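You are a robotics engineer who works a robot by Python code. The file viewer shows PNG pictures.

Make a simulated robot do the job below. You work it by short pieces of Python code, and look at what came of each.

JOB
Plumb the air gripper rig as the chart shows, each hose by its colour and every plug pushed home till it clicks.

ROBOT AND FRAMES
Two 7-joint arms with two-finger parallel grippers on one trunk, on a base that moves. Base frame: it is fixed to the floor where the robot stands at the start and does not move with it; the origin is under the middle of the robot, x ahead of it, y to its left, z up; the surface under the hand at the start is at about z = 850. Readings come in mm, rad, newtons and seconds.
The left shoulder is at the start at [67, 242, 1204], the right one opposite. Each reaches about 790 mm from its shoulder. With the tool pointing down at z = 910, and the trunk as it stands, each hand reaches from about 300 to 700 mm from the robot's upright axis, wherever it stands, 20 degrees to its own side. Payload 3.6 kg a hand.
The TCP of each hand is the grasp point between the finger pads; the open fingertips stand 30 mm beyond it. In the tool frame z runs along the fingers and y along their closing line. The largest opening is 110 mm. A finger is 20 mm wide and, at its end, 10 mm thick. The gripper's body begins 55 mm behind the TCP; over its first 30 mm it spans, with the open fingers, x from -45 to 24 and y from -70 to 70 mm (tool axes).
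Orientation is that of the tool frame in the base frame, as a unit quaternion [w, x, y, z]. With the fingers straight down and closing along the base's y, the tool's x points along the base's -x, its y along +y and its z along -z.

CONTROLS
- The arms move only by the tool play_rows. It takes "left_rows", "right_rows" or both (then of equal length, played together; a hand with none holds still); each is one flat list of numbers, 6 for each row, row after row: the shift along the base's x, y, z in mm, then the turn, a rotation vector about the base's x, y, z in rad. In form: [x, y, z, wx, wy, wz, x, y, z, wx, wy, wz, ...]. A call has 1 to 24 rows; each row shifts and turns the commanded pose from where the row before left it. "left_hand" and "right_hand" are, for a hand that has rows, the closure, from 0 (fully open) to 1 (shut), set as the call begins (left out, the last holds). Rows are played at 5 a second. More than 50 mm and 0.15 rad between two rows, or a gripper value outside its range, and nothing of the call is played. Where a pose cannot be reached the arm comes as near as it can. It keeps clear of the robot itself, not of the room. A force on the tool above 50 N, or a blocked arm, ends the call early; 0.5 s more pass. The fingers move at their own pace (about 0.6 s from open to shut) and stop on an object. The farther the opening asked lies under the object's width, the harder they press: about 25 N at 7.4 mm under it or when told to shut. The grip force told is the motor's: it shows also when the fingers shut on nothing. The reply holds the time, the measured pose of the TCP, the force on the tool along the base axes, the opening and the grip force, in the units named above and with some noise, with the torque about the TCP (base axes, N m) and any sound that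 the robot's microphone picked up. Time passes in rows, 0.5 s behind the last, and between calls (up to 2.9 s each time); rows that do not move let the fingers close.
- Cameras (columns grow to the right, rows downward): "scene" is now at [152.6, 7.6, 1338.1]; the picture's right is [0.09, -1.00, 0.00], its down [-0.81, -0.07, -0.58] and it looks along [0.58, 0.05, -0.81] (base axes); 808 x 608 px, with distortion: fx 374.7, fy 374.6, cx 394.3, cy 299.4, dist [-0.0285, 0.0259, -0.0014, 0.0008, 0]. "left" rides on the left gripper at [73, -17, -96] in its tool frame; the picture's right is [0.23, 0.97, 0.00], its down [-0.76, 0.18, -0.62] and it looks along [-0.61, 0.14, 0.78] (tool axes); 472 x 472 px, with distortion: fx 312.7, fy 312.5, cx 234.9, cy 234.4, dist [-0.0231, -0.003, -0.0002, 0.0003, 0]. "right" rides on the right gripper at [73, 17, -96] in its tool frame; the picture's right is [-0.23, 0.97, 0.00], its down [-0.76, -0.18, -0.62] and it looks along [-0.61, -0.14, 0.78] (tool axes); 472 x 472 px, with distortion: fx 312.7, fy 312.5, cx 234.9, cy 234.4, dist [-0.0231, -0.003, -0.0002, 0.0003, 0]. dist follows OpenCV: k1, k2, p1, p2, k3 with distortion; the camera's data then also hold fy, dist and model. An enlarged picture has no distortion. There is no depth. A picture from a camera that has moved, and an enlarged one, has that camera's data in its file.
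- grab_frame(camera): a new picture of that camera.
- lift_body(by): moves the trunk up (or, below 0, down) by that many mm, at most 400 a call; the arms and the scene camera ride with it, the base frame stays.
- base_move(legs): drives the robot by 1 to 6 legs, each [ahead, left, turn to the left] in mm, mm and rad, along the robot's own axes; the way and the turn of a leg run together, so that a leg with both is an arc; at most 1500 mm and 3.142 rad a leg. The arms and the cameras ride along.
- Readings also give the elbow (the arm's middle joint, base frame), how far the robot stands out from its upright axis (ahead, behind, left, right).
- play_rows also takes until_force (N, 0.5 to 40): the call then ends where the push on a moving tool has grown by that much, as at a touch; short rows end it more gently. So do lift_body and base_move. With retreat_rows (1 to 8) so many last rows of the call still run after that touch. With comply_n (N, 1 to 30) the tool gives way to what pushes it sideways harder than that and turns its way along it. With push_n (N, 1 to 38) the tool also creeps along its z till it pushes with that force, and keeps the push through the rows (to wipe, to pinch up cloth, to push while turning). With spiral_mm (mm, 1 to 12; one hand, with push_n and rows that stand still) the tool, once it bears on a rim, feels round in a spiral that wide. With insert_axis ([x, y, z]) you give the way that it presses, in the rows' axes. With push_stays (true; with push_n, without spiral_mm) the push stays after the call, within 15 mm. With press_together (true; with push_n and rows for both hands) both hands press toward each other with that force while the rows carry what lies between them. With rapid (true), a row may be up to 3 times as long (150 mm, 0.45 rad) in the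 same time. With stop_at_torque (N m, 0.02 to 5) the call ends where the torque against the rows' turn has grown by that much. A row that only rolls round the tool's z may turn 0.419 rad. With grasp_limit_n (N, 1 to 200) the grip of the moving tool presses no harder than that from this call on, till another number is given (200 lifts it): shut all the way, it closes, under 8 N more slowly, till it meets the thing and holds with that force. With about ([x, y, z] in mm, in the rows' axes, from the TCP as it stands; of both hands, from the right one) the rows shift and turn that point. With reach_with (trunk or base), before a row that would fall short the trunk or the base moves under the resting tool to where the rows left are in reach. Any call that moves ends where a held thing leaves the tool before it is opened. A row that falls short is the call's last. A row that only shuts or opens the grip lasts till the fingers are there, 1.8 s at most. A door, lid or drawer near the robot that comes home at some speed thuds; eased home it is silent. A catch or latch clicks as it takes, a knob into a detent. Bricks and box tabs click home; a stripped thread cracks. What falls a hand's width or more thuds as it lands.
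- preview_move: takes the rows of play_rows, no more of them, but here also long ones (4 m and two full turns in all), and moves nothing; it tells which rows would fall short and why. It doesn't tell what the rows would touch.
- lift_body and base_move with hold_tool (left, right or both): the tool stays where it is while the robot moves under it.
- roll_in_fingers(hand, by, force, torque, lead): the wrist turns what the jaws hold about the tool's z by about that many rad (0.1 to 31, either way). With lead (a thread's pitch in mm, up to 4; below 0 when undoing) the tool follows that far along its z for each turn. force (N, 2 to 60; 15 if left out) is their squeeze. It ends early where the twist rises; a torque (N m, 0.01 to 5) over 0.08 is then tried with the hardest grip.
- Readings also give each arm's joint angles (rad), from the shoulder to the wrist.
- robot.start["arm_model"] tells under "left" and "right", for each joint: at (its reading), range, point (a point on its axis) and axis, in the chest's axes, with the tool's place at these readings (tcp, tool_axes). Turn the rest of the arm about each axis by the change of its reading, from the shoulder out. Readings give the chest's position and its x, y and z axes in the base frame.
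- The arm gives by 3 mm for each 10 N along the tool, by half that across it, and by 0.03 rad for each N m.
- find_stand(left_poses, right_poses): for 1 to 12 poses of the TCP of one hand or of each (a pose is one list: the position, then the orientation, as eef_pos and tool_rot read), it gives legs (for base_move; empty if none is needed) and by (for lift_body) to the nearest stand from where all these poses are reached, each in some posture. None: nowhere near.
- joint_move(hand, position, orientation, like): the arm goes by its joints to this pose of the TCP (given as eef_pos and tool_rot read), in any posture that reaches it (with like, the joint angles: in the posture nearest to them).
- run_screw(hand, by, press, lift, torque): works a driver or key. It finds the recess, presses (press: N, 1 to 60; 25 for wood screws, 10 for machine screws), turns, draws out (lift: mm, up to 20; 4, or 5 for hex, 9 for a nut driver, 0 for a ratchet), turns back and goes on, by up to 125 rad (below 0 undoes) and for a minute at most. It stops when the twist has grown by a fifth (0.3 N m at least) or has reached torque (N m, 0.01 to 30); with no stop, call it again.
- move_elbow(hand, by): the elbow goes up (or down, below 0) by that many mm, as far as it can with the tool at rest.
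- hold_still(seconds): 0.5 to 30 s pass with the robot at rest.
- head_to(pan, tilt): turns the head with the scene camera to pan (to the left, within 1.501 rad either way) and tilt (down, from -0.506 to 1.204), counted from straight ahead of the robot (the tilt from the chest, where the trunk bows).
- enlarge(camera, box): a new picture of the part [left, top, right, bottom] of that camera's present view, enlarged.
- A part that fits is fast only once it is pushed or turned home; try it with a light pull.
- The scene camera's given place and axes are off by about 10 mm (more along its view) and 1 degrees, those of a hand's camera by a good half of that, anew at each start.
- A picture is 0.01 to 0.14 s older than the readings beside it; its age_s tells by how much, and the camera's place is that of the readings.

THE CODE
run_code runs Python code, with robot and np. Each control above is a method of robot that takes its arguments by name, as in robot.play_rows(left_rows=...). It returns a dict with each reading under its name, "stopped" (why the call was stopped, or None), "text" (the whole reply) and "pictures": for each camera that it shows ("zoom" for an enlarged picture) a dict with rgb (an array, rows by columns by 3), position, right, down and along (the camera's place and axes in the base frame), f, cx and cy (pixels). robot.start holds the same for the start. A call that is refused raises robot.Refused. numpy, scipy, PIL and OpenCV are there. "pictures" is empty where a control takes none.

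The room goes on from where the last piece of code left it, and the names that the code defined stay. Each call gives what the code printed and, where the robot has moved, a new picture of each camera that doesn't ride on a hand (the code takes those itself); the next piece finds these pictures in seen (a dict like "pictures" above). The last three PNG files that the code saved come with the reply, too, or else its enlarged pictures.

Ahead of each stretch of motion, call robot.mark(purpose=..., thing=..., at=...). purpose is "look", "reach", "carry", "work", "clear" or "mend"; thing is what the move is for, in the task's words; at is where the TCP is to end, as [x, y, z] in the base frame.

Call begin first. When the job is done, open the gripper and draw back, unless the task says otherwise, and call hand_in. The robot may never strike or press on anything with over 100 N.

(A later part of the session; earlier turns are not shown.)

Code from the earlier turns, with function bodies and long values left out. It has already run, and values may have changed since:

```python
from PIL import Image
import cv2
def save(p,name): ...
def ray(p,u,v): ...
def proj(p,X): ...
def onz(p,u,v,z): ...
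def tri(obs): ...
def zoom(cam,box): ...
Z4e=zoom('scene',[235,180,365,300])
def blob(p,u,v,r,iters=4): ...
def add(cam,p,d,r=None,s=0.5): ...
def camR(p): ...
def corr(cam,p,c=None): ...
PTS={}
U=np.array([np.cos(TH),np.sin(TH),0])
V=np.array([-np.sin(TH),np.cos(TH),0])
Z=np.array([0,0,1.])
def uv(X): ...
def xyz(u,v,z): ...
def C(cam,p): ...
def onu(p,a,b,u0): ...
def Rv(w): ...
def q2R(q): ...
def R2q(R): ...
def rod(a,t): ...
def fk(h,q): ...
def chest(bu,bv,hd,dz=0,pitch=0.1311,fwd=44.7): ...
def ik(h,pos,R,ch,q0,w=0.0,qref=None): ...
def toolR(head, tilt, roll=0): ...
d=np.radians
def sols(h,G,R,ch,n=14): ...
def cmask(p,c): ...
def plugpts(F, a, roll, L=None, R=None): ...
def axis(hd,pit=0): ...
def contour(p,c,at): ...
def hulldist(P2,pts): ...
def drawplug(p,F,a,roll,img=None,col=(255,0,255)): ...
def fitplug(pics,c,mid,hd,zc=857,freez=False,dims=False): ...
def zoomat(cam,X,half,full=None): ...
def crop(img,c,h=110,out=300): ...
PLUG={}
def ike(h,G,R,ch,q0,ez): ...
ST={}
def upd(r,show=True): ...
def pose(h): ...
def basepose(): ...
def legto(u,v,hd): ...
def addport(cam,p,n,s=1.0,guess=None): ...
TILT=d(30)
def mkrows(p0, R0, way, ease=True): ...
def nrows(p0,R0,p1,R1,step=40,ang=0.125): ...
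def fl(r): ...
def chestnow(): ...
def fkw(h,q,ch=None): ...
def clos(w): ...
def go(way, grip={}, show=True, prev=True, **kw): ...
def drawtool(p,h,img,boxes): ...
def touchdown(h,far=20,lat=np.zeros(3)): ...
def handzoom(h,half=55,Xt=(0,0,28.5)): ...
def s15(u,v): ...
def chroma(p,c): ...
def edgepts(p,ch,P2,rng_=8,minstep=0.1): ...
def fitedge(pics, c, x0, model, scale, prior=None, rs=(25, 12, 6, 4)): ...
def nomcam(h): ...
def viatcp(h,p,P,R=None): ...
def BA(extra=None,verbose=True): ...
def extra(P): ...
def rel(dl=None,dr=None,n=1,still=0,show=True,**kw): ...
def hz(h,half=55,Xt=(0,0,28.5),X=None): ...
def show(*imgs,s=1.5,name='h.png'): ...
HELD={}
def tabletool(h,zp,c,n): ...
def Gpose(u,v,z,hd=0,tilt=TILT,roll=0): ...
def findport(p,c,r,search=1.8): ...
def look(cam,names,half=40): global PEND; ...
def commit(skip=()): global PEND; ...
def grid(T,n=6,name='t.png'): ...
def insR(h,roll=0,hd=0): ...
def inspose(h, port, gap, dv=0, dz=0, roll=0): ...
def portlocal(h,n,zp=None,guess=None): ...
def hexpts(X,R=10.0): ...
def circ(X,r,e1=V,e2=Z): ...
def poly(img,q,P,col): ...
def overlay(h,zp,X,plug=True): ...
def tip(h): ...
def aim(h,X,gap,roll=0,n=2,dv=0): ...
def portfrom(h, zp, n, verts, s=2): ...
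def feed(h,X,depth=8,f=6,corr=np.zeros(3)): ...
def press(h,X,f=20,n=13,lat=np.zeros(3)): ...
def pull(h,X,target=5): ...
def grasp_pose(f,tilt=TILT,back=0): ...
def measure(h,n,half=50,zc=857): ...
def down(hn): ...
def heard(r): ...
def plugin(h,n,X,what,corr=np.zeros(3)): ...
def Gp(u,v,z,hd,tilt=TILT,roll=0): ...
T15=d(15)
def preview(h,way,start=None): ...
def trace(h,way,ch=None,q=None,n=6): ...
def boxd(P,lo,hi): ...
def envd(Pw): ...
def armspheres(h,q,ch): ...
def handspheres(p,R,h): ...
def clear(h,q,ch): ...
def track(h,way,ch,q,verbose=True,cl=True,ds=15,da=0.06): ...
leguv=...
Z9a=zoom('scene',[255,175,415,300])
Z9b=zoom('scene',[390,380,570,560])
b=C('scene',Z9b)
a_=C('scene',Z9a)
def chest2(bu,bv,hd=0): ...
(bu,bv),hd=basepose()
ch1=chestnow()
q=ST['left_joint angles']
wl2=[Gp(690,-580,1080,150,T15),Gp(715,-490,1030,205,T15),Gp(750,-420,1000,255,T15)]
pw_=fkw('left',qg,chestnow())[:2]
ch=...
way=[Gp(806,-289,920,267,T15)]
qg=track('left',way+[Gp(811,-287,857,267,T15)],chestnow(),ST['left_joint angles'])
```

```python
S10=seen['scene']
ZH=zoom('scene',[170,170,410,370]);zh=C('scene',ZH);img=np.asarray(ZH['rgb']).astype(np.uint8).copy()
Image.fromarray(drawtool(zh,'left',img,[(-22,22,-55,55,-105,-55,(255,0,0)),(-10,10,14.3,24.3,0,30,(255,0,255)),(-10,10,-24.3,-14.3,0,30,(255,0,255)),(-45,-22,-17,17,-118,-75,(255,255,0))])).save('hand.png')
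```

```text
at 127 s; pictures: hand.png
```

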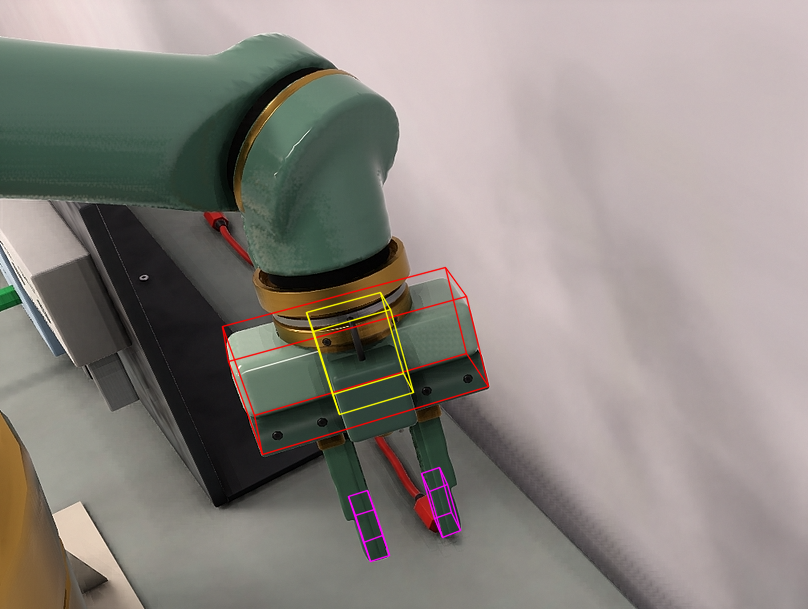

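```python
e=C('scene',Z4e);vt=onu(e,159,231,661.3);sb=onz(e,267,208,vt[2]);print('valve top',uv(vt),'solenoid foot',uv(sb),'top',uv(onu(e,243,103,sb@U)),uv(onu(e,418,91,sb@U)))
def handspheres(p,R,h):
    sg=-1 if h=='left' else 1
    L=[((0,0,-190),45),((0,0,-150),36),((0,0,-115),38)]+[((x,y,z),5) for x in(-18,18) for y in(-51,-25,0,25,51) for z in(-59,-74,-89)]+[((-41,y,z),5) for y in(-13,13) for z in(-61,-80,-96)]+[((86,sg*19,-108),22),((60,sg*13,-125),12)]+[((x,y,z),4) for x in(-7,7) for y in(-27,27) for z in(-50,-35,-20,0)]
    return [(p+R@np.array(c,float),r) for c,r in L]
def gparams(tilt):
    e=(6.3-10*np.sin(tilt))/np.cos(tilt);return 30-e,10*np.cos(tilt)+e*np.sin(tilt)+3.1
def grasp_pose(f,tilt=None):
    tilt=f.get('tilt',TILT) if tilt is None else tilt
    zg,gb=gparams(tilt);R=toolR(f['hd'],tilt);G=f['F']-gb*f['a']+0.7*Z;return G-zg*R[:,2],R
TR=d(18);print(gparams(TR),gparams(TILT))
pg,Rg=grasp_pose(PLUG['r1'],TR)
way=[(pg+110*Z-10*U-12*V,Rg),(pg+55*Z,Rg)]
qg=track('left',way+[(pg,Rg)],chestnow(),ST['left_joint angles'])
robot.mark(purpose='reach',thing='red hose plug',at=list(pg))
r=go({'left':way},step=30)
if r: show(measure('left','r1',50),robot.grab_frame(camera='left')['pictures']['left'])
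```

```text
valve top [ 661.3   136.54 1016.8 ] solenoid foot [ 670.17  106.13 1016.8 ] top [ 670.17  104.84 1052.41] [ 670.17   55.   1053.29]
(np.float64(26.62498494962798), np.float64(13.653502169787707)) (np.float64(28.498889300106974), np.float64(12.5108093877909))
left [ 1.49  1.58 -2.01  1.21 -1.45  1.42  0.57] err 0.0 elb [ 586. -359. 1314.] wr [ 805. -231. 1174.] (115, 'fore') (52, 'hand') (32, 'hand')
left [ 1.31  1.39 -2.1   0.96 -1.13  1.28  0.41] err 0.0 elb [ 637. -370. 1291.] wr [ 815. -219. 1119.] (116, 'fore') (57, 'fore') (22, 'hand')
left [ 1.07  1.21 -2.08  0.72 -0.87  1.24  0.26] err 0.0 elb [ 669. -388. 1248.] wr [ 815. -220. 1064.] (97, 'upper') (53, 'fore') (22, 'hand')
time_s: 129.3
left_ft_force: [-0.3, -0.8, -0.5]
left_torque: [0.01, -0.01, -0.01]
left_grip_width: 28.6
left_finger_force: 0.1
left_joint angles: [1.258, 1.396, -2.026, 0.969, -1.159, 1.286, 0.426]
right_ft_force: [-0.2, -0.1, -0.4]
right_torque: [-0.03, 0.0, 0.02]
right_grip_width: 28.7
right_finger_force: 0.2
right_joint angles: [0.894, 1.792, -1.016, 2.281, -2.227, 1.625, -2.014]
left joints allow a turn about the tool's z of: [3.316, -2.618]
robot x, y, heading: [782.6, -701.1, 0.313]
stands out: [345.0, 309.0, 767.0, 620.0]
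left tcp uv [ 811.26 -277.88  937.2 ] elbow [ 633. -369. 1292.]
right tcp uv [  806.81 -1376.65  1123.1 ] elbow [  529. -1462.  1373.]
r1 F [ 808.63 -300.47  857.  ] moved [-2.17 -0.56  0.  ] hd -94.1 err 0.21 186
at 129 s; pictures: scene, h.png
```

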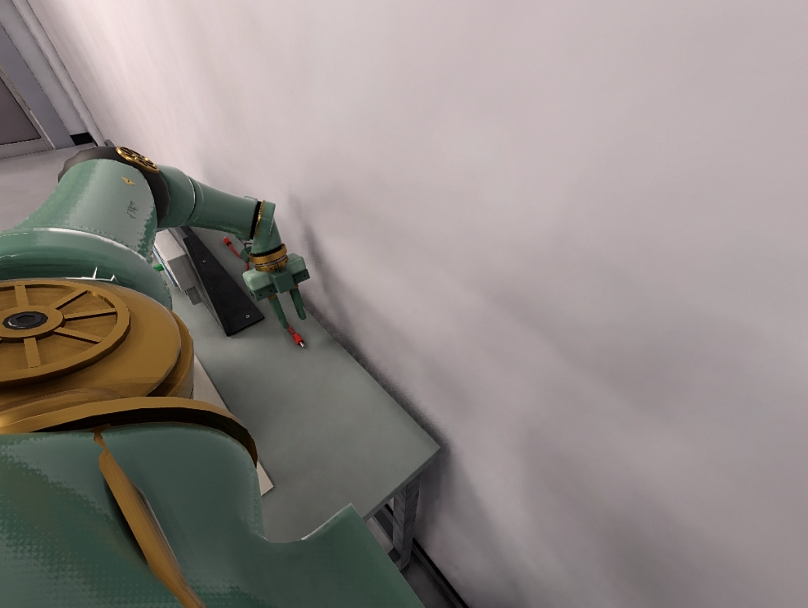

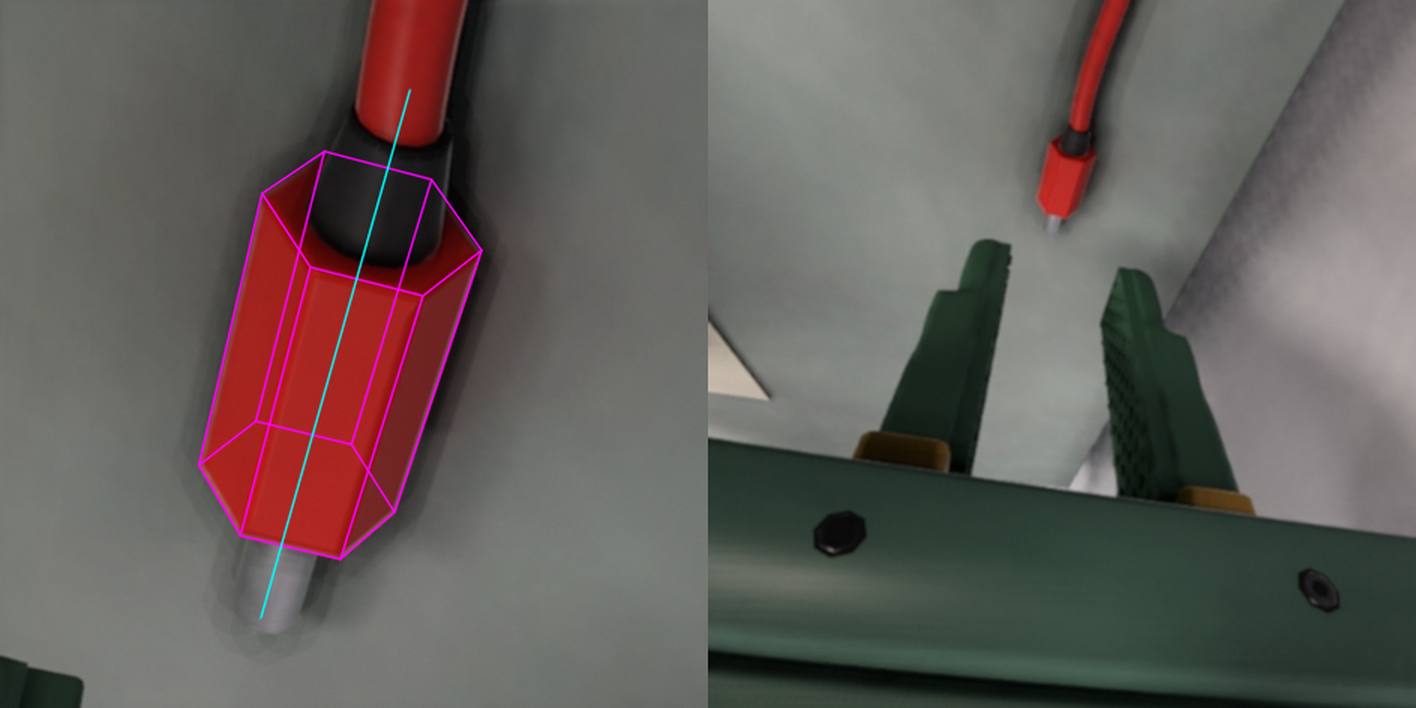

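```python
def measure(h,n,half=50,zc=857):
    f=PLUG[n];zp=hz(h,half,X=f['F']-12*f['a']);q=C(h,zp)
    g=fitplug([q],n[0],f['F']-12*f['a'],f['hd'],zc=zc)
    if np.linalg.norm(g['F']-f['F'])>15 or abs(g['hd']-f['hd'])>0.2: g=f
    x,m,k=fitedge([q],n[0],[g['F'][0],g['F'][1],g['hd']],lambda x:plugpts(np.array([x[0],x[1],zc]),axis(x[2]),0,None,7.75),[1,1,.05])
    F=np.array([x[0],x[1],zc]);print(n,'F',uv(F),'moved',uv(F-f['F']),'hd',np.degrees(x[2]).round(1),'err',round(m,2),k)
    PLUG[n]=dict(F=F,a=axis(x[2]),hd=x[2],tilt=f.get('tilt',TILT));return drawplug(q,F,axis(x[2]),0)
PLUG['r1']['tilt']=TR
pg,Rg=grasp_pose(PLUG['r1'])
go({'left':[(pg+12*Z,Rg)]},step=22,show=False)
measure('left','r1',55);print(uv(grasp_pose(PLUG['r1'])[0]-pose('left')[0]),ST['left_ft_force'])
down([('left','r1')]);print(uv(ST['left_elbow']))
```

```text
r1 F [ 807.74 -299.87  857.  ] moved [-0.88  0.6   0.  ] hd -94.0 err 0.48 185
[ -0.8    1.23 -11.48] [0.1, -1.1, 0.0]
None
r1 F [ 808.9  -299.62  857.  ] moved [1.16 0.26 0.  ] hd -93.8 err 0.82 194
left to go [ 0.74 -0.03  0.42] F [0.6, -0.5, 1.1]
[ 667.1  -386.21 1246.7 ]
at 131 s; pictures: scene, h.png
```

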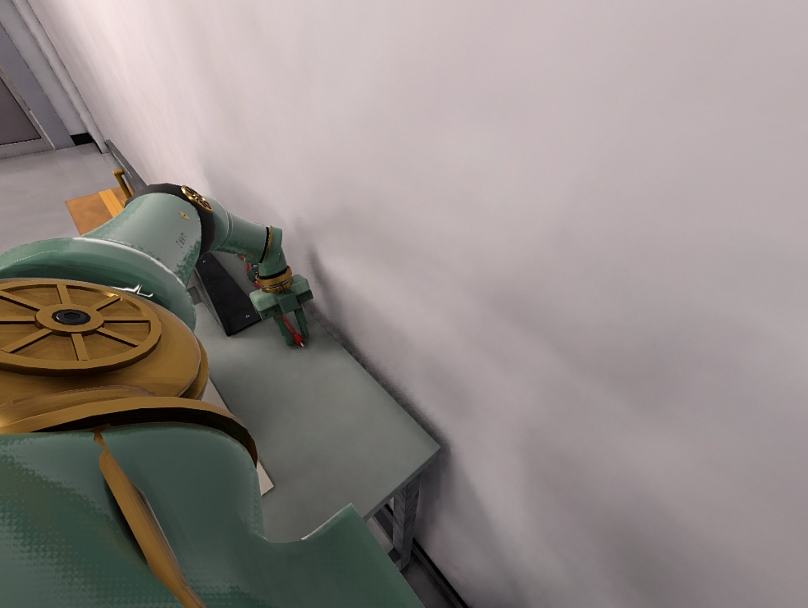

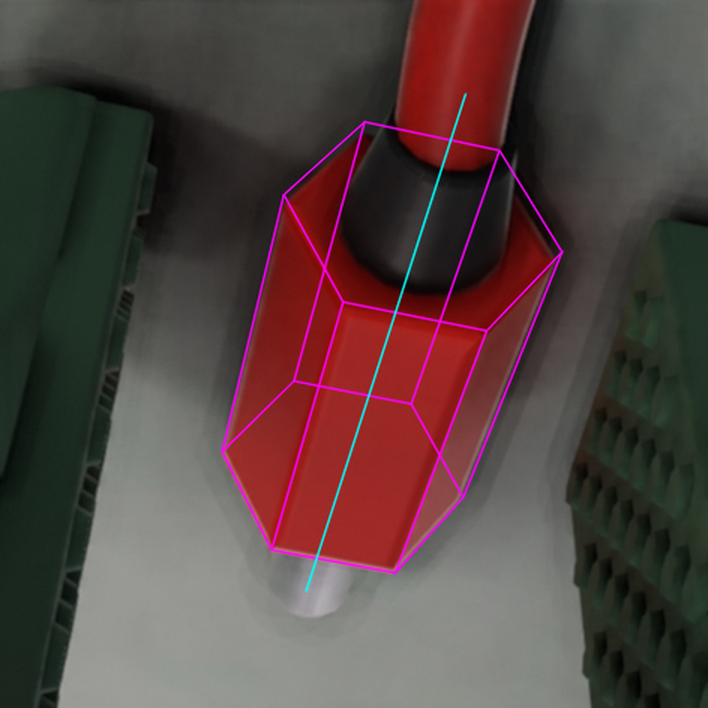

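```python
def tabletool(h,zp,c,tilt=TILT):
    zg,gb=gparams(tilt);P,R=pose(h);a=-np.cos(tilt)*R[:,0]+np.sin(tilt)*R[:,2];F=P+zg*R[:,2]+gb*a;hd=np.arctan2(a@V,a@U)
    x,m,k=fitedge([C(h,zp)],c,[F[0],F[1],hd],lambda x:plugpts(np.array([x[0],x[1],857]),axis(x[2]),0,None,7.75),[1,1,.05],prior=lambda x:[(x[2]-hd)/.001])
    F=np.array([x[0],x[1],857]);HELD[h]=dict(F=R.T@(F-P),a=R.T@axis(x[2]),up=R.T@Z,c=c,ref=zp,tilt=tilt);print(h,HELD[h]['F'],HELD[h]['a'],round(m,2),k)
    return drawplug(C(h,zp),F,axis(x[2]),0)
r=rel([0,0,0],None,n=2,left_hand=1.0,show=False);print(ST['left_grip_width'],ST['left_finger_force'])
zl=hz('left');show(tabletool('left',zl,'r',TR),s=1.2,name='g.png')
pl,Rl=pose('left')
way=[(pl+35*Z-10*V,Rl,2),Gp(785,-440,1005,260,TR)]
track('left',[w[:2] for w in way],chestnow(),ST['left_joint angles'])
if 12<ST['left_grip_width']<17:
    robot.mark(purpose='carry',thing='red hose',at=list(Gp(785,-440,1315,260,TR)[0]))
    r=go({'left':way},step=30)
```

```text
14.9 25.4
left [-13.58  -0.22  31.79] [-0.95  0.    0.31] 0.57 116
left [ 1.2   1.36 -2.03  0.96 -1.11  1.23  0.42] err 0.0 elb [ 642. -371. 1282.] wr [ 815. -230. 1099.] (104, 'upper') (55, 'fore') (23, 'hand')
left [ 1.46  1.76 -1.83  1.9  -1.75  1.41  1.03] err 0.0 elb [ 532. -358. 1329.] wr [ 797. -373. 1213.] (111, 'fore') (64, 'hand') (25, 'hand')
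time_s: 134.4
left_ft_force: [-0.2, 0.9, -0.2]
left_torque: [-0.01, -0.01, -0.02]
left_grip_width: 14.9
left_finger_force: 24.8
left_joint angles: [1.503, 1.768, -1.852, 1.902, -1.765, 1.436, 1.025]
right_ft_force: [0.0, 0.7, -0.3]
right_torque: [0.02, 0.01, 0.03]
right_grip_width: 28.7
right_finger_force: 0.0
right_joint angles: [0.897, 1.796, -1.009, 2.283, -2.224, 1.632, -2.019]
left joints allow a turn about the tool's z of: [4.014, -1.92]
robot x, y, heading: [782.6, -701.2, 0.313]
stands out: [345.0, 309.0, 616.0, 619.0]
left tcp uv [ 786.82 -429.94 1031.  ] elbow [ 527. -359. 1324.]
right tcp uv [  806.59 -1377.    1122.6 ] elbow [  532. -1461.  1370.]
at 134 s; pictures: scene, g.png
```

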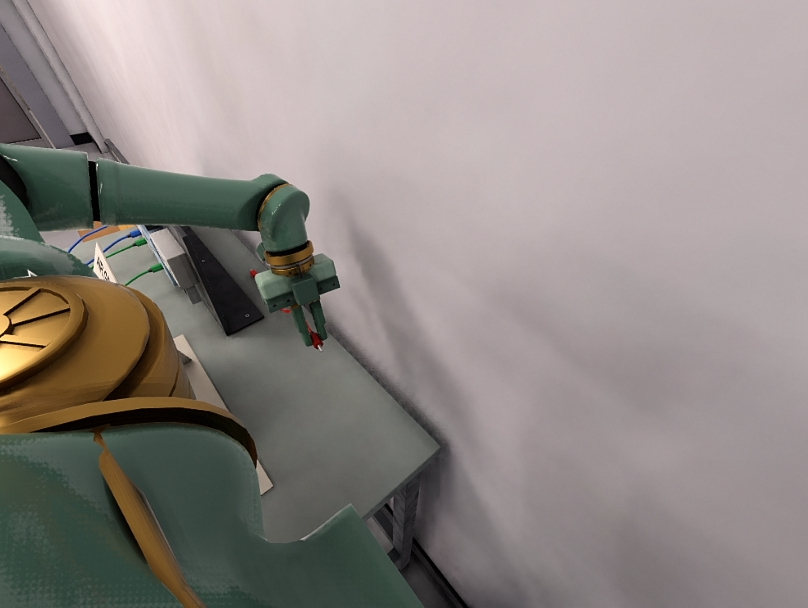

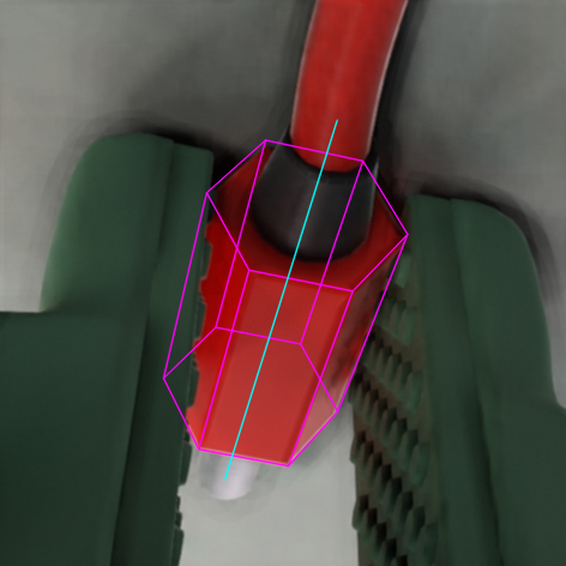

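```python
print(ST['trunk travel left (down, up)'])
upd(robot.lift_body(by=300));print(ST['trunk travel left (down, up)'],uv(ST['chest position']),ST['chest axes'])
fL=robot.grab_frame(camera='left')['pictures']['left'];show(fL,overlay('left',hz('left'),None),s=1.2)
```

```text
[-445.0, 319.0]
time_s: 138.9
left_ft_force: [0.1, -0.2, -0.5]
left_torque: [0.03, -0.01, -0.03]
left_grip_width: 14.8
left_finger_force: 24.8
left_joint angles: [0.679, 1.709, -1.176, 1.85, -1.609, 1.29, 1.051]
right_ft_force: [0.0, 0.4, -0.1]
right_torque: [-0.03, 0.07, 0.0]
right_grip_width: 28.7
right_finger_force: 0.0
right_joint angles: [0.272, 1.852, -0.536, 2.227, -2.101, 1.442, -1.915]
robot x, y, heading: [782.6, -701.2, 0.313]
stands out: [345.0, 309.0, 616.0, 617.0]
left tcp uv [ 786.18 -430.89 1332.1 ] elbow [ 544. -359. 1655.]
right tcp uv [  806.08 -1377.57  1422.  ] elbow [  541. -1459.  1709.]
[-745.0, 19.0] [ 521.54 -911.52 1632.4 ] [[0.9514, 0.3078, 0.0001], [-0.3078, 0.9514, -0.0001], [-0.0002, 0.0001, 1.0]]
at 139 s; pictures: scene, h.png
```

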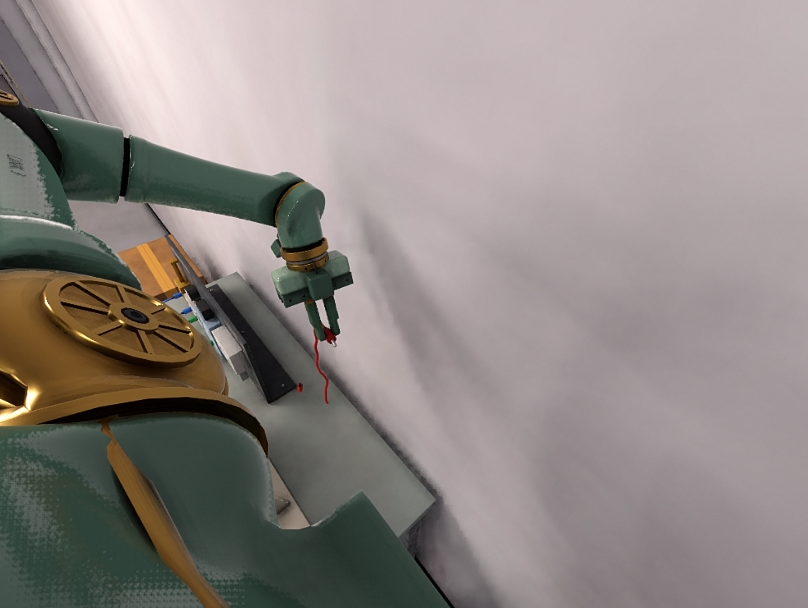

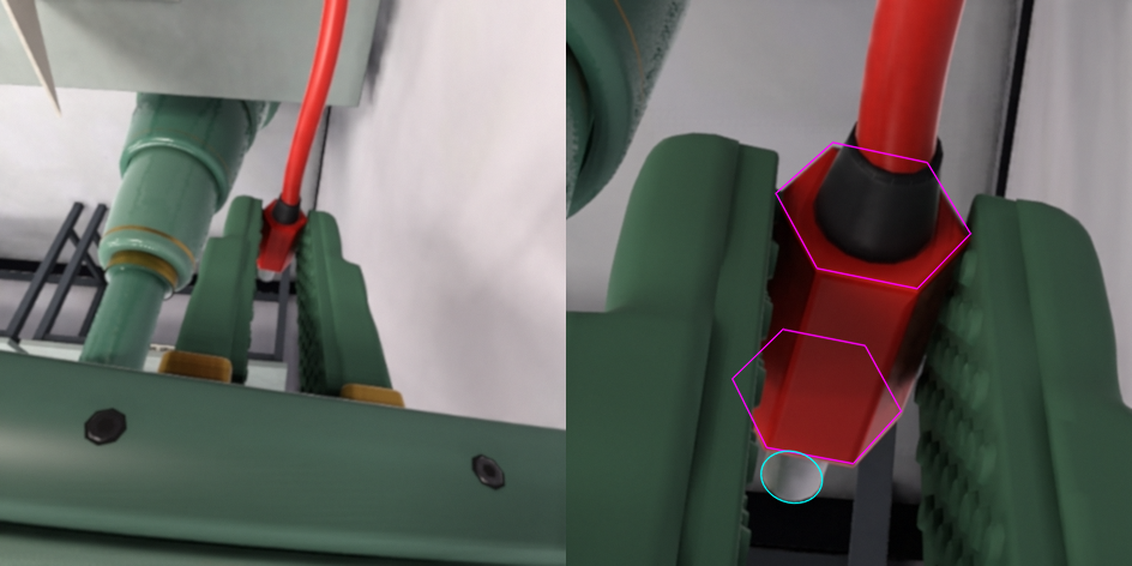

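```python
S11=robot.grab_frame(camera='scene')['pictures']['scene']
Z11=zoom('scene',[255,320,385,420]);save(Z11,'a.png');save(S11,'b.png');print(S11['age_s'],Z11['age_s'],seen['scene']['age_s'])
```

```text
0.116 0.126 0.112
at 143 s; pictures: a.png, b.png
```

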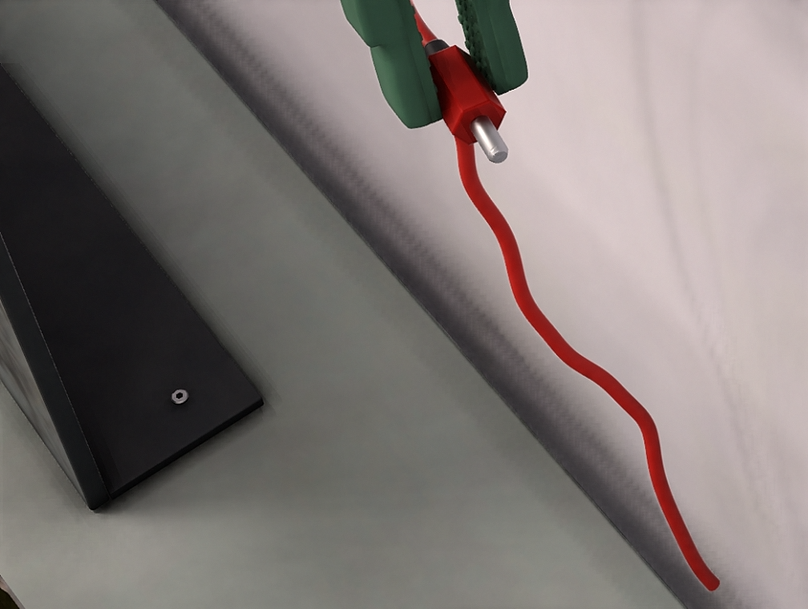

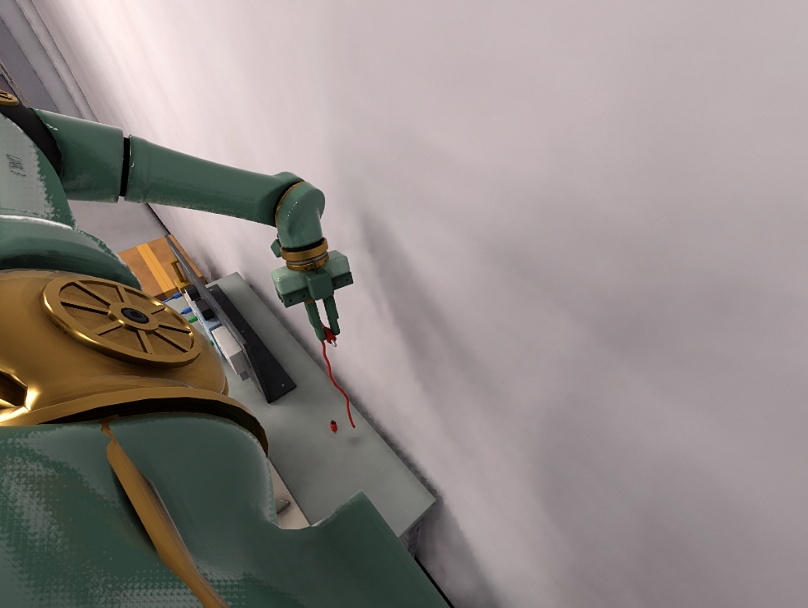

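```python
upd(robot.hold_still(seconds=6))
T=[]
for i in range(6):
    z=zoom('scene',[250,320,430,500]);T.append(cv2.resize(np.asarray(z['rgb']).astype(np.uint8),(400,400)))
grid(T,3)
```

```text
time_s: 151.8
left_ft_force: [0.4, -1.4, 0.0]
left_mean force: [0.03, -0.17, -0.4]
left_torque: [-0.07, -0.02, 0.02]
left_grip_width: 14.8
left_finger_force: 25.1
left_joint angles: [0.679, 1.71, -1.175, 1.85, -1.609, 1.292, 1.049]
right_ft_force: [0.3, 0.3, -0.3]
right_mean force: [-0.08, -0.11, -0.07]
right_torque: [-0.04, 0.0, 0.01]
right_grip_width: 28.7
right_finger_force: 0.0
right_joint angles: [0.276, 1.854, -0.536, 2.227, -2.1, 1.442, -1.916]
robot x, y, heading: [782.6, -701.2, 0.313]
stands out: [345.0, 309.0, 616.0, 618.0]
left tcp uv [ 786.72 -430.22 1332.8 ] elbow [ 544. -359. 1655.]
right tcp uv [  805.8  -1376.52  1423.1 ] elbow [  541. -1459.  1709.]
at 153 s; pictures: scene, t.png
```

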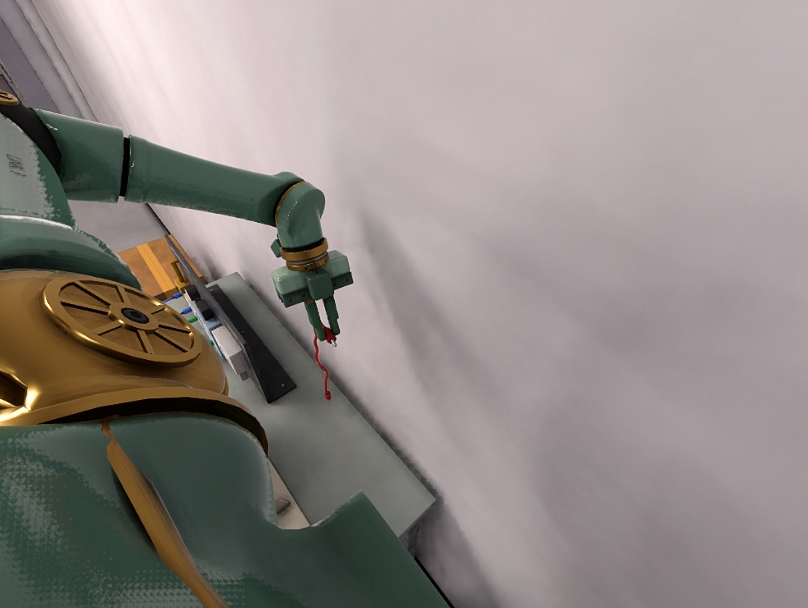

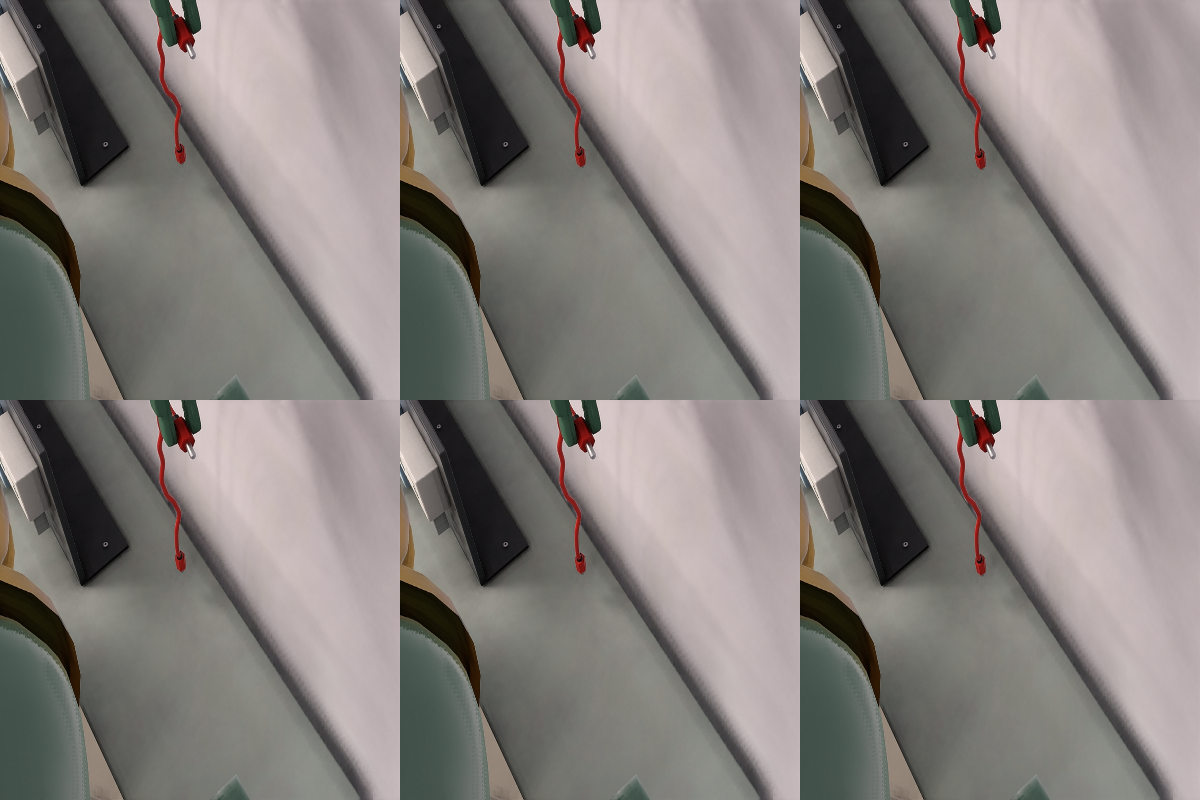

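```python
def chest3(bu,bv,hd=0): return chest(bu,bv,hd,426,0.0,0.3)
(bu,bv),hd=basepose();q=ST['left_joint angles'];pw_=pose('left')
for t in np.linspace(0,1,6)[1:]:
    ch=chest3(bu+(370-bu)*t,bv+(-925-bv)*t,hd);q=track('left',[pw_],ch,q,verbose=t==1)
wl3=[Gp(750,-560,1320,205,TR),Gp(725,-660,1325,150,TR),Gp(715,-735,1330,90,TR)]
q=track('left',wl3,ch,q)
wr3=[Gp(370+330,-925-420,1380,-75,d(20)),Gp(370+350,-925-330,1360,-90,TILT)]
qr=track('right',wr3,ch,ST['right_joint angles'])
print('clearance of hand at SHUT / OPEN (chart, panel)')
def handclear(h,port,tilt,roll,gaps=(25,7,-13)):
    zg,gb=gparams(tilt);R=toolR(0,tilt,roll);out=[]
    for g in gaps:
        p=PTS[port]-(14.5+g+gb)*U-zg*R[:,2];S=handspheres(p,R,h);C_=np.array([s[0] for s in S]);r=np.array([s[1] for s in S]);D=envd(C_)
        out.append((int((D['chart']-r).min()),int((D['panel']-r).min())))
    return out
for port in('SHUT','OPEN'):
    for tl in(20,30,38):
        for ro in((45,55,65,75,85) if port=='SHUT' else (0,15,30,45)): print(port,tl,ro,handclear('right',port,d(tl),d(ro)))
```

```text
left [ 0.95  1.2  -1.08  1.23 -1.99  1.78  0.8 ] err 0.0 elb [ 514. -403. 1564.] wr [ 797. -373. 1514.] (264, 'hand') (311, 'hand') (43, 'hand')
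left [ 1.12  1.1  -1.29  1.61 -2.19  2.01  0.26] err 0.0 elb [ 547. -419. 1567.] wr [ 811. -531. 1528.] (276, 'hand') (320, 'hand') (16, 'hand')
left [ 1.31  0.87 -1.56  1.87 -2.37  2.13 -0.24] err 0.0 elb [ 610. -466. 1575.] wr [ 783. -694. 1533.] (279, 'hand') (425, 'hand') (9, 'hand')
left [ 1.49  0.63 -1.8   2.07 -2.49  2.06 -0.79] err 0.0 elb [ 661. -526. 1603.] wr [ 715. -802. 1538.] (304, 'hand') (493, 'upper') (32, 'hand')
right [ 0.92  1.36 -1.03  2.24 -2.8   2.19 -1.8 ] err 0.0 elb [  466. -1467.  1589.] wr [  681. -1273.  1585.] (759, 'hand') (999, '') (142, 'hand')
right [ 1.48  0.92 -1.75  2.13 -2.84  2.4  -1.27] err 0.0 elb [  595. -1400.  1608.] wr [  720. -1146.  1549.] (658, 'hand') (966, 'hand') (117, 'hand')
clearance of hand at SHUT / OPEN (chart, panel)
SHUT 20 45 [(13, 44), (5, 28), (15, 13)]
SHUT 20 55 [(23, 40), (20, 23), (27, 6)]
SHUT 20 65 [(30, 41), (35, 24), (40, 10)]
SHUT 20 75 [(36, 40), (48, 23), (54, 7)]
SHUT 20 85 [(39, 42), (54, 25), (66, 12)]
SHUT 30 45 [(10, 56), (3, 38), (5, 18)]
SHUT 30 55 [(19, 56), (15, 38), (17, 18)]
SHUT 30 65 [(25, 56), (27, 38), (30, 18)]
SHUT 30 75 [(31, 56), (40, 38), (43, 18)]
SHUT 30 85 [(36, 56), (49, 38), (49, 18)]
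SHUT 38 45 [(5, 59), (6, 41), (0, 21)]
SHUT 38 55 [(14, 59), (11, 41), (9, 21)]
SHUT 38 65 [(20, 59), (21, 41), (22, 21)]
SHUT 38 75 [(26, 59), (32, 41), (34, 21)]
SHUT 38 85 [(32, 59), (41, 41), (32, 21)]
OPEN 20 0 [(1, 51), (0, 33), (1, 13)]
OPEN 20 15 [(16, 51), (11, 33), (17, 13)]
OPEN 20 30 [(37, 51), (34, 33), (37, 13)]
OPEN 20 45 [(53, 51), (57, 33), (60, 13)]
OPEN 30 0 [(-1, 56), (-4, 38), (0, 18)]
OPEN 30 15 [(13, 56), (9, 38), (12, 18)]
OPEN 30 30 [(37, 56), (31, 38), (31, 18)]
OPEN 30 45 [(51, 56), (52, 38), (53, 18)]
OPEN 38 0 [(0, 59), (-2, 41), (-3, 21)]
OPEN 38 15 [(15, 59), (9, 41), (10, 21)]
OPEN 38 30 [(36, 59), (28, 41), (27, 21)]
OPEN 38 45 [(49, 59), (48, 41), (47, 21)]
at 153 s; pictures: none, as the robot has not moved
```

```python
q=ST['left_joint angles'];pw_=pose('left')
for t in np.linspace(0,1,6)[1:]:
    ch=chest3(bu+(345-bu)*t,bv+(-930-bv)*t,hd);q=track('left',[pw_],ch,q,verbose=t==1)
wl3=[Gp(740,-560,1325,215,TR),Gp(705,-700,1330,155,TR),Gp(690,-860,1335,90,TR)]
q=track('left',wl3,ch,q)
robot.mark(purpose='carry',thing='red hose',at=list(Gp(390,0,1335,90,TR)[0]))
upd(robot.base_move(legs=[legto(345,-930,hd)],hold_tool='left'),False);print(basepose(),ST['stopped'])
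r=go({'left':wl3},step=22,ang=0.145)
```

```text
left [ 1.03  1.1  -1.1   1.06 -2.04  1.84  0.71] err 0.0 elb [ 516. -423. 1559.] wr [ 797. -373. 1514.] (262, 'hand') (311, 'hand') (43, 'hand')
left [ 1.12  1.09 -1.26  1.54 -2.16  2.    0.38] err 0.0 elb [ 524. -426. 1567.] wr [ 795. -521. 1533.] (275, 'hand') (320, 'hand') (40, 'hand')
left [ 1.32  0.78 -1.55  1.83 -2.34  2.14 -0.1 ] err 0.0 elb [ 603. -492. 1573.] wr [ 766. -728. 1538.] (276, 'hand') (427, 'hand') (27, 'hand')
left [ 1.49  0.24 -1.78  1.83 -2.4   2.09 -0.66] err 0.0 elb [ 675. -645. 1602.] wr [ 690. -927. 1543.] (315, 'hand') (507, 'upper') (48, 'hand')
(array([ 343.93, -927.16]), np.float64(-0.011140582366956642)) None
time_s: 162.5
left_ft_force: [-0.6, -0.8, -0.4]
left_torque: [0.04, 0.07, 0.01]
left_grip_width: 14.9
left_finger_force: 24.8
left_joint angles: [1.494, 0.243, -1.782, 1.836, -2.396, 2.072, -0.648]
right_ft_force: [-0.3, -0.7, 0.1]
right_torque: [-0.02, 0.01, 0.01]
right_grip_width: 28.7
right_finger_force: 0.1
right_joint angles: [0.274, 1.852, -0.534, 2.227, -2.101, 1.443, -1.916]
left joints allow a turn about the tool's z of: [2.618, -3.84]
robot x, y, heading: [619.0, -771.2, 0.31]
stands out: [406.0, 319.0, 344.0, 619.0]
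left tcp uv [ 689.81 -868.86 1360.6 ] elbow [ 676. -643. 1602.]
right tcp uv [  629.2  -1395.76  1422.6 ] elbow [  362. -1478.  1706.]
at 163 s; pictures: scene
```

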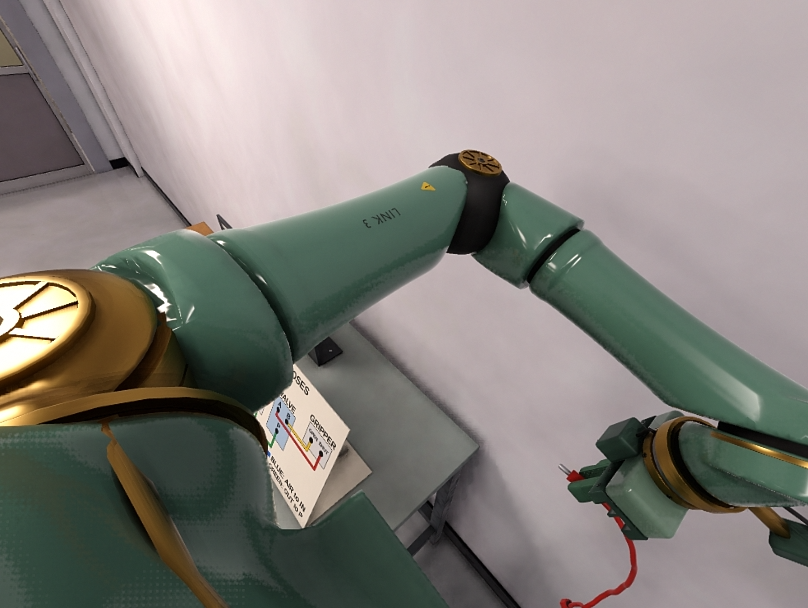

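```python
upd(robot.head_to(pan=0.0,tilt=1.0),False)
S12=robot.grab_frame(camera='scene')['pictures']['scene'];save(S12,'a.png')
(bu,bv),hd=basepose()
legs=[leguv(95-bu,-935-bv),leguv(-105,95),leguv(0,775)];legs[2][2]=0.
upd(robot.base_move(legs=legs));print(basepose())
```

```text
time_s: 175.3
left_ft_force: [0.2, 0.9, -0.3]
left_torque: [0.05, -0.01, -0.01]
left_grip_width: 14.8
left_finger_force: 25.5
left_joint angles: [1.492, 0.243, -1.78, 1.834, -2.393, 2.073, -0.649]
right_ft_force: [0.4, -0.5, 0.3]
right_torque: [0.03, 0.03, 0.01]
right_grip_width: 28.7
right_finger_force: 0.1
right_joint angles: [0.274, 1.852, -0.536, 2.227, -2.101, 1.442, -1.916]
robot x, y, heading: [9.8, -67.3, 0.313]
stands out: [406.0, 302.0, 346.0, 617.0]
left tcp uv [ 333.15   -2.8  1361.1 ] elbow [ 317.  221. 1603.]
right tcp uv [ 273.58 -528.79 1422.3 ] elbow [   6. -613. 1708.]
(array([-11.94, -66.95]), np.float64(-0.008140582366956639))
at 175 s; pictures: scene, a.png
```

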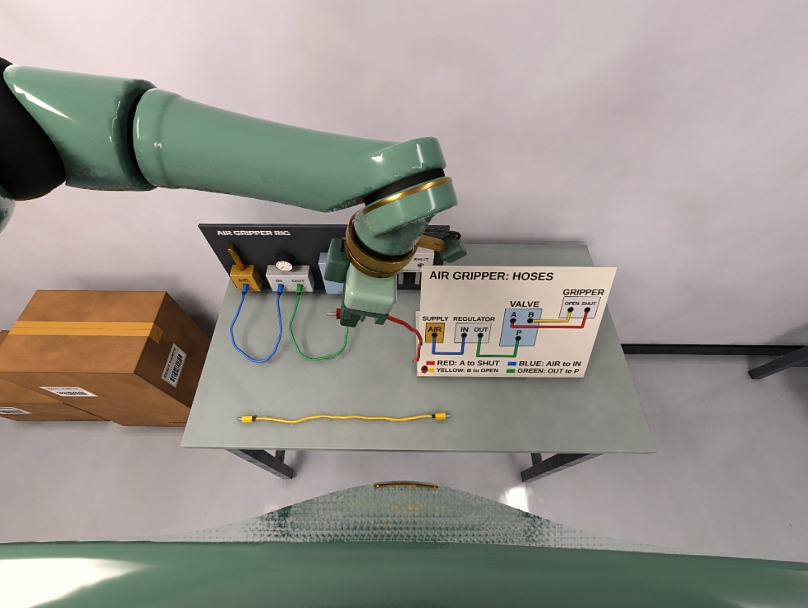

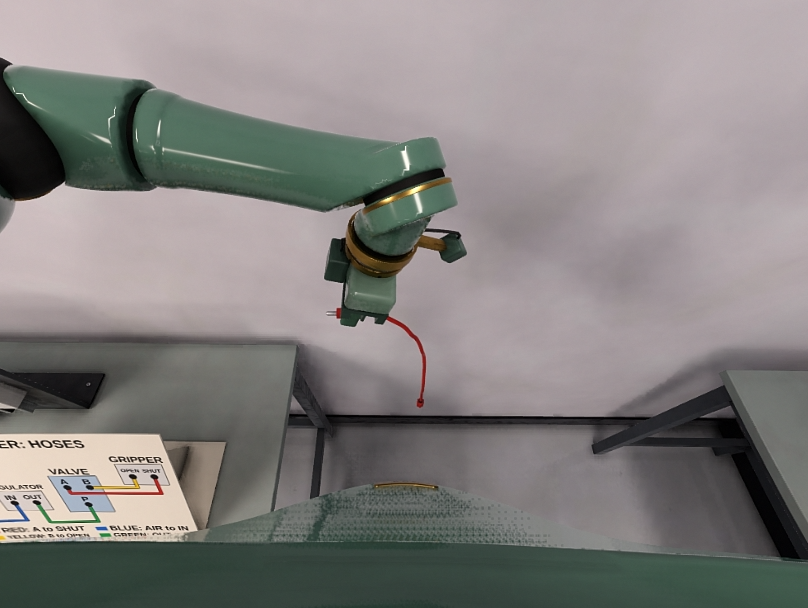

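```python
print('rel',uv(onz(C('scene',S12),420,402,940))-[344,-927,0])
T=[]
for i in range(4):
    z=zoom('scene',[320,290,480,450]);T.append(cv2.resize(np.asarray(z['rgb']).astype(np.uint8),(400,400)))
    if i<3: robot.hold_still(seconds=0.7)
grid(T,4)
```

```text
rel [352.58 -48.79 940.  ]
at 182 s; pictures: scene, t.png
```

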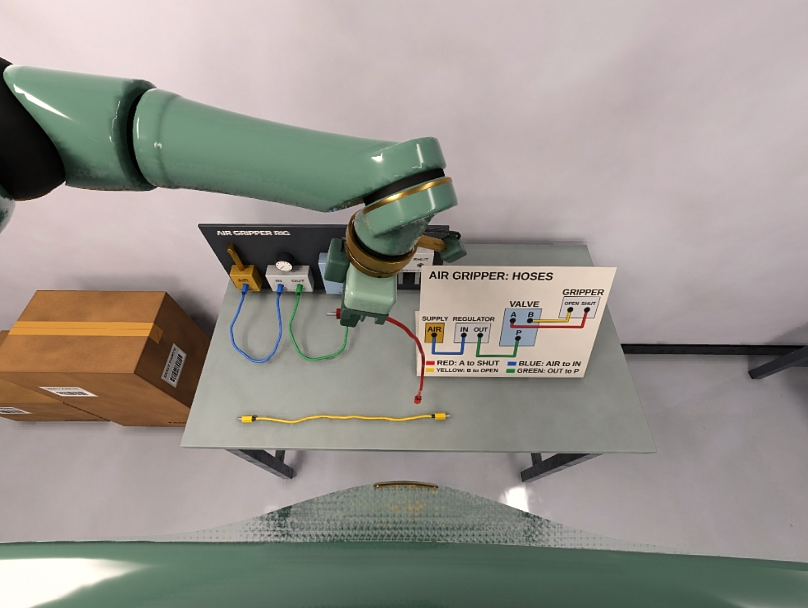

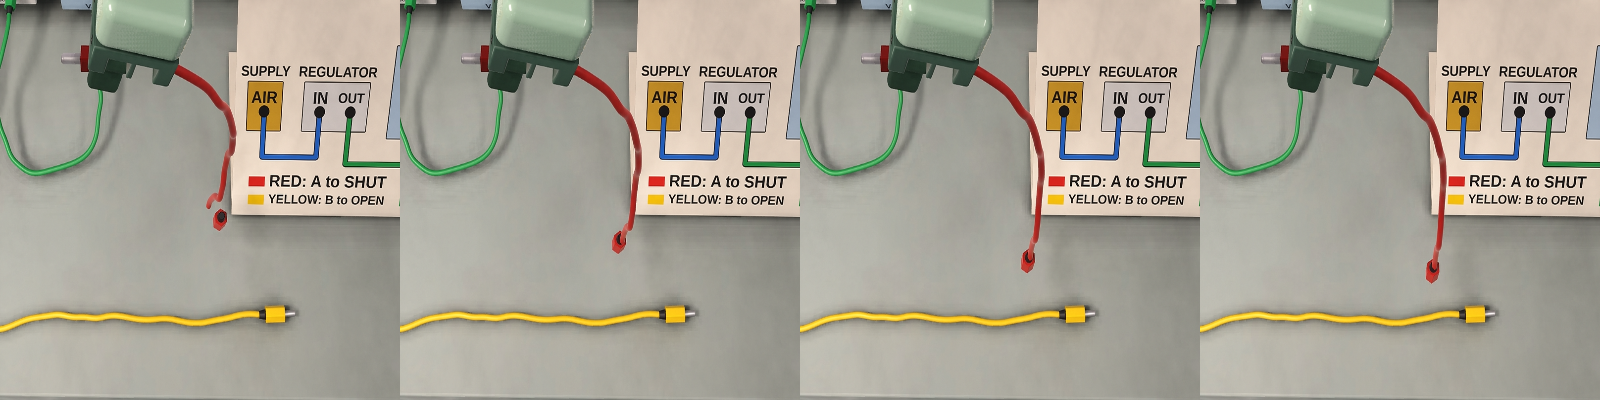

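```python
upd(robot.hold_still(seconds=3),False)
way=[(*Gp(388,50,1262,90,TR),7),(*Gp(390,150,1165,90,TR),5),(*Gp(392,270,1080,90,TR),5),(*Gp(392,350,1035,90,TR),4)]
track('left',[w[:2] for w in way],chestnow(),ST['left_joint angles'])
robot.mark(purpose='carry',thing='red hose, free plug onto the table',at=list(way[-1][0]))
r=go({'left':way})
```

```text
left [ 1.38  0.32 -1.85  1.62 -2.45  1.89 -0.79] err 0.0 elb [ 307.  243. 1567.] wr [ 388.  -17. 1470.] (280, 'hand') (328, 'hand') (448, 'hand')
left [ 1.2   0.51 -1.9   1.55 -2.53  1.63 -0.83] err 0.0 elb [ 272.  302. 1520.] wr [ 390.   83. 1373.] (250, 'hand') (283, 'hand') (446, 'hand')
left [ 1.01  0.65 -1.88  1.28 -2.5   1.3  -0.97] err 0.0 elb [ 230.  340. 1485.] wr [ 392.  203. 1288.] (251, 'hand') (253, 'hand') (444, 'hand')
left [ 0.89  0.66 -1.82  0.98 -2.36  1.06 -1.14] err 0.0 elb [ 211.  342. 1460.] wr [ 392.  283. 1243.] (302, 'hand') (248, 'hand') (444, 'hand')
time_s: 190.6
left_ft_force: [0.2, 0.5, 0.4]
left_torque: [0.0, 0.03, 0.01]
left_grip_width: 14.8
left_finger_force: 25.0
left_joint angles: [0.895, 0.663, -1.834, 0.99, -2.354, 1.052, -1.127]
right_ft_force: [0.7, -0.3, 0.2]
right_torque: [0.02, -0.03, -0.02]
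right_grip_width: 28.7
right_finger_force: 0.0
right_joint angles: [0.276, 1.855, -0.534, 2.227, -2.098, 1.443, -1.918]
left joints allow a turn about the tool's z of: [2.094, -4.363]
robot x, y, heading: [9.9, -67.4, 0.313]
stands out: [457.0, 302.0, 479.0, 618.0]
left tcp uv [ 392.48  342.21 1061.2 ] elbow [ 214.  345. 1462.]
right tcp uv [ 273.13 -531.38 1422.5 ] elbow [   6. -612. 1710.]
at 191 s; pictures: scene
```

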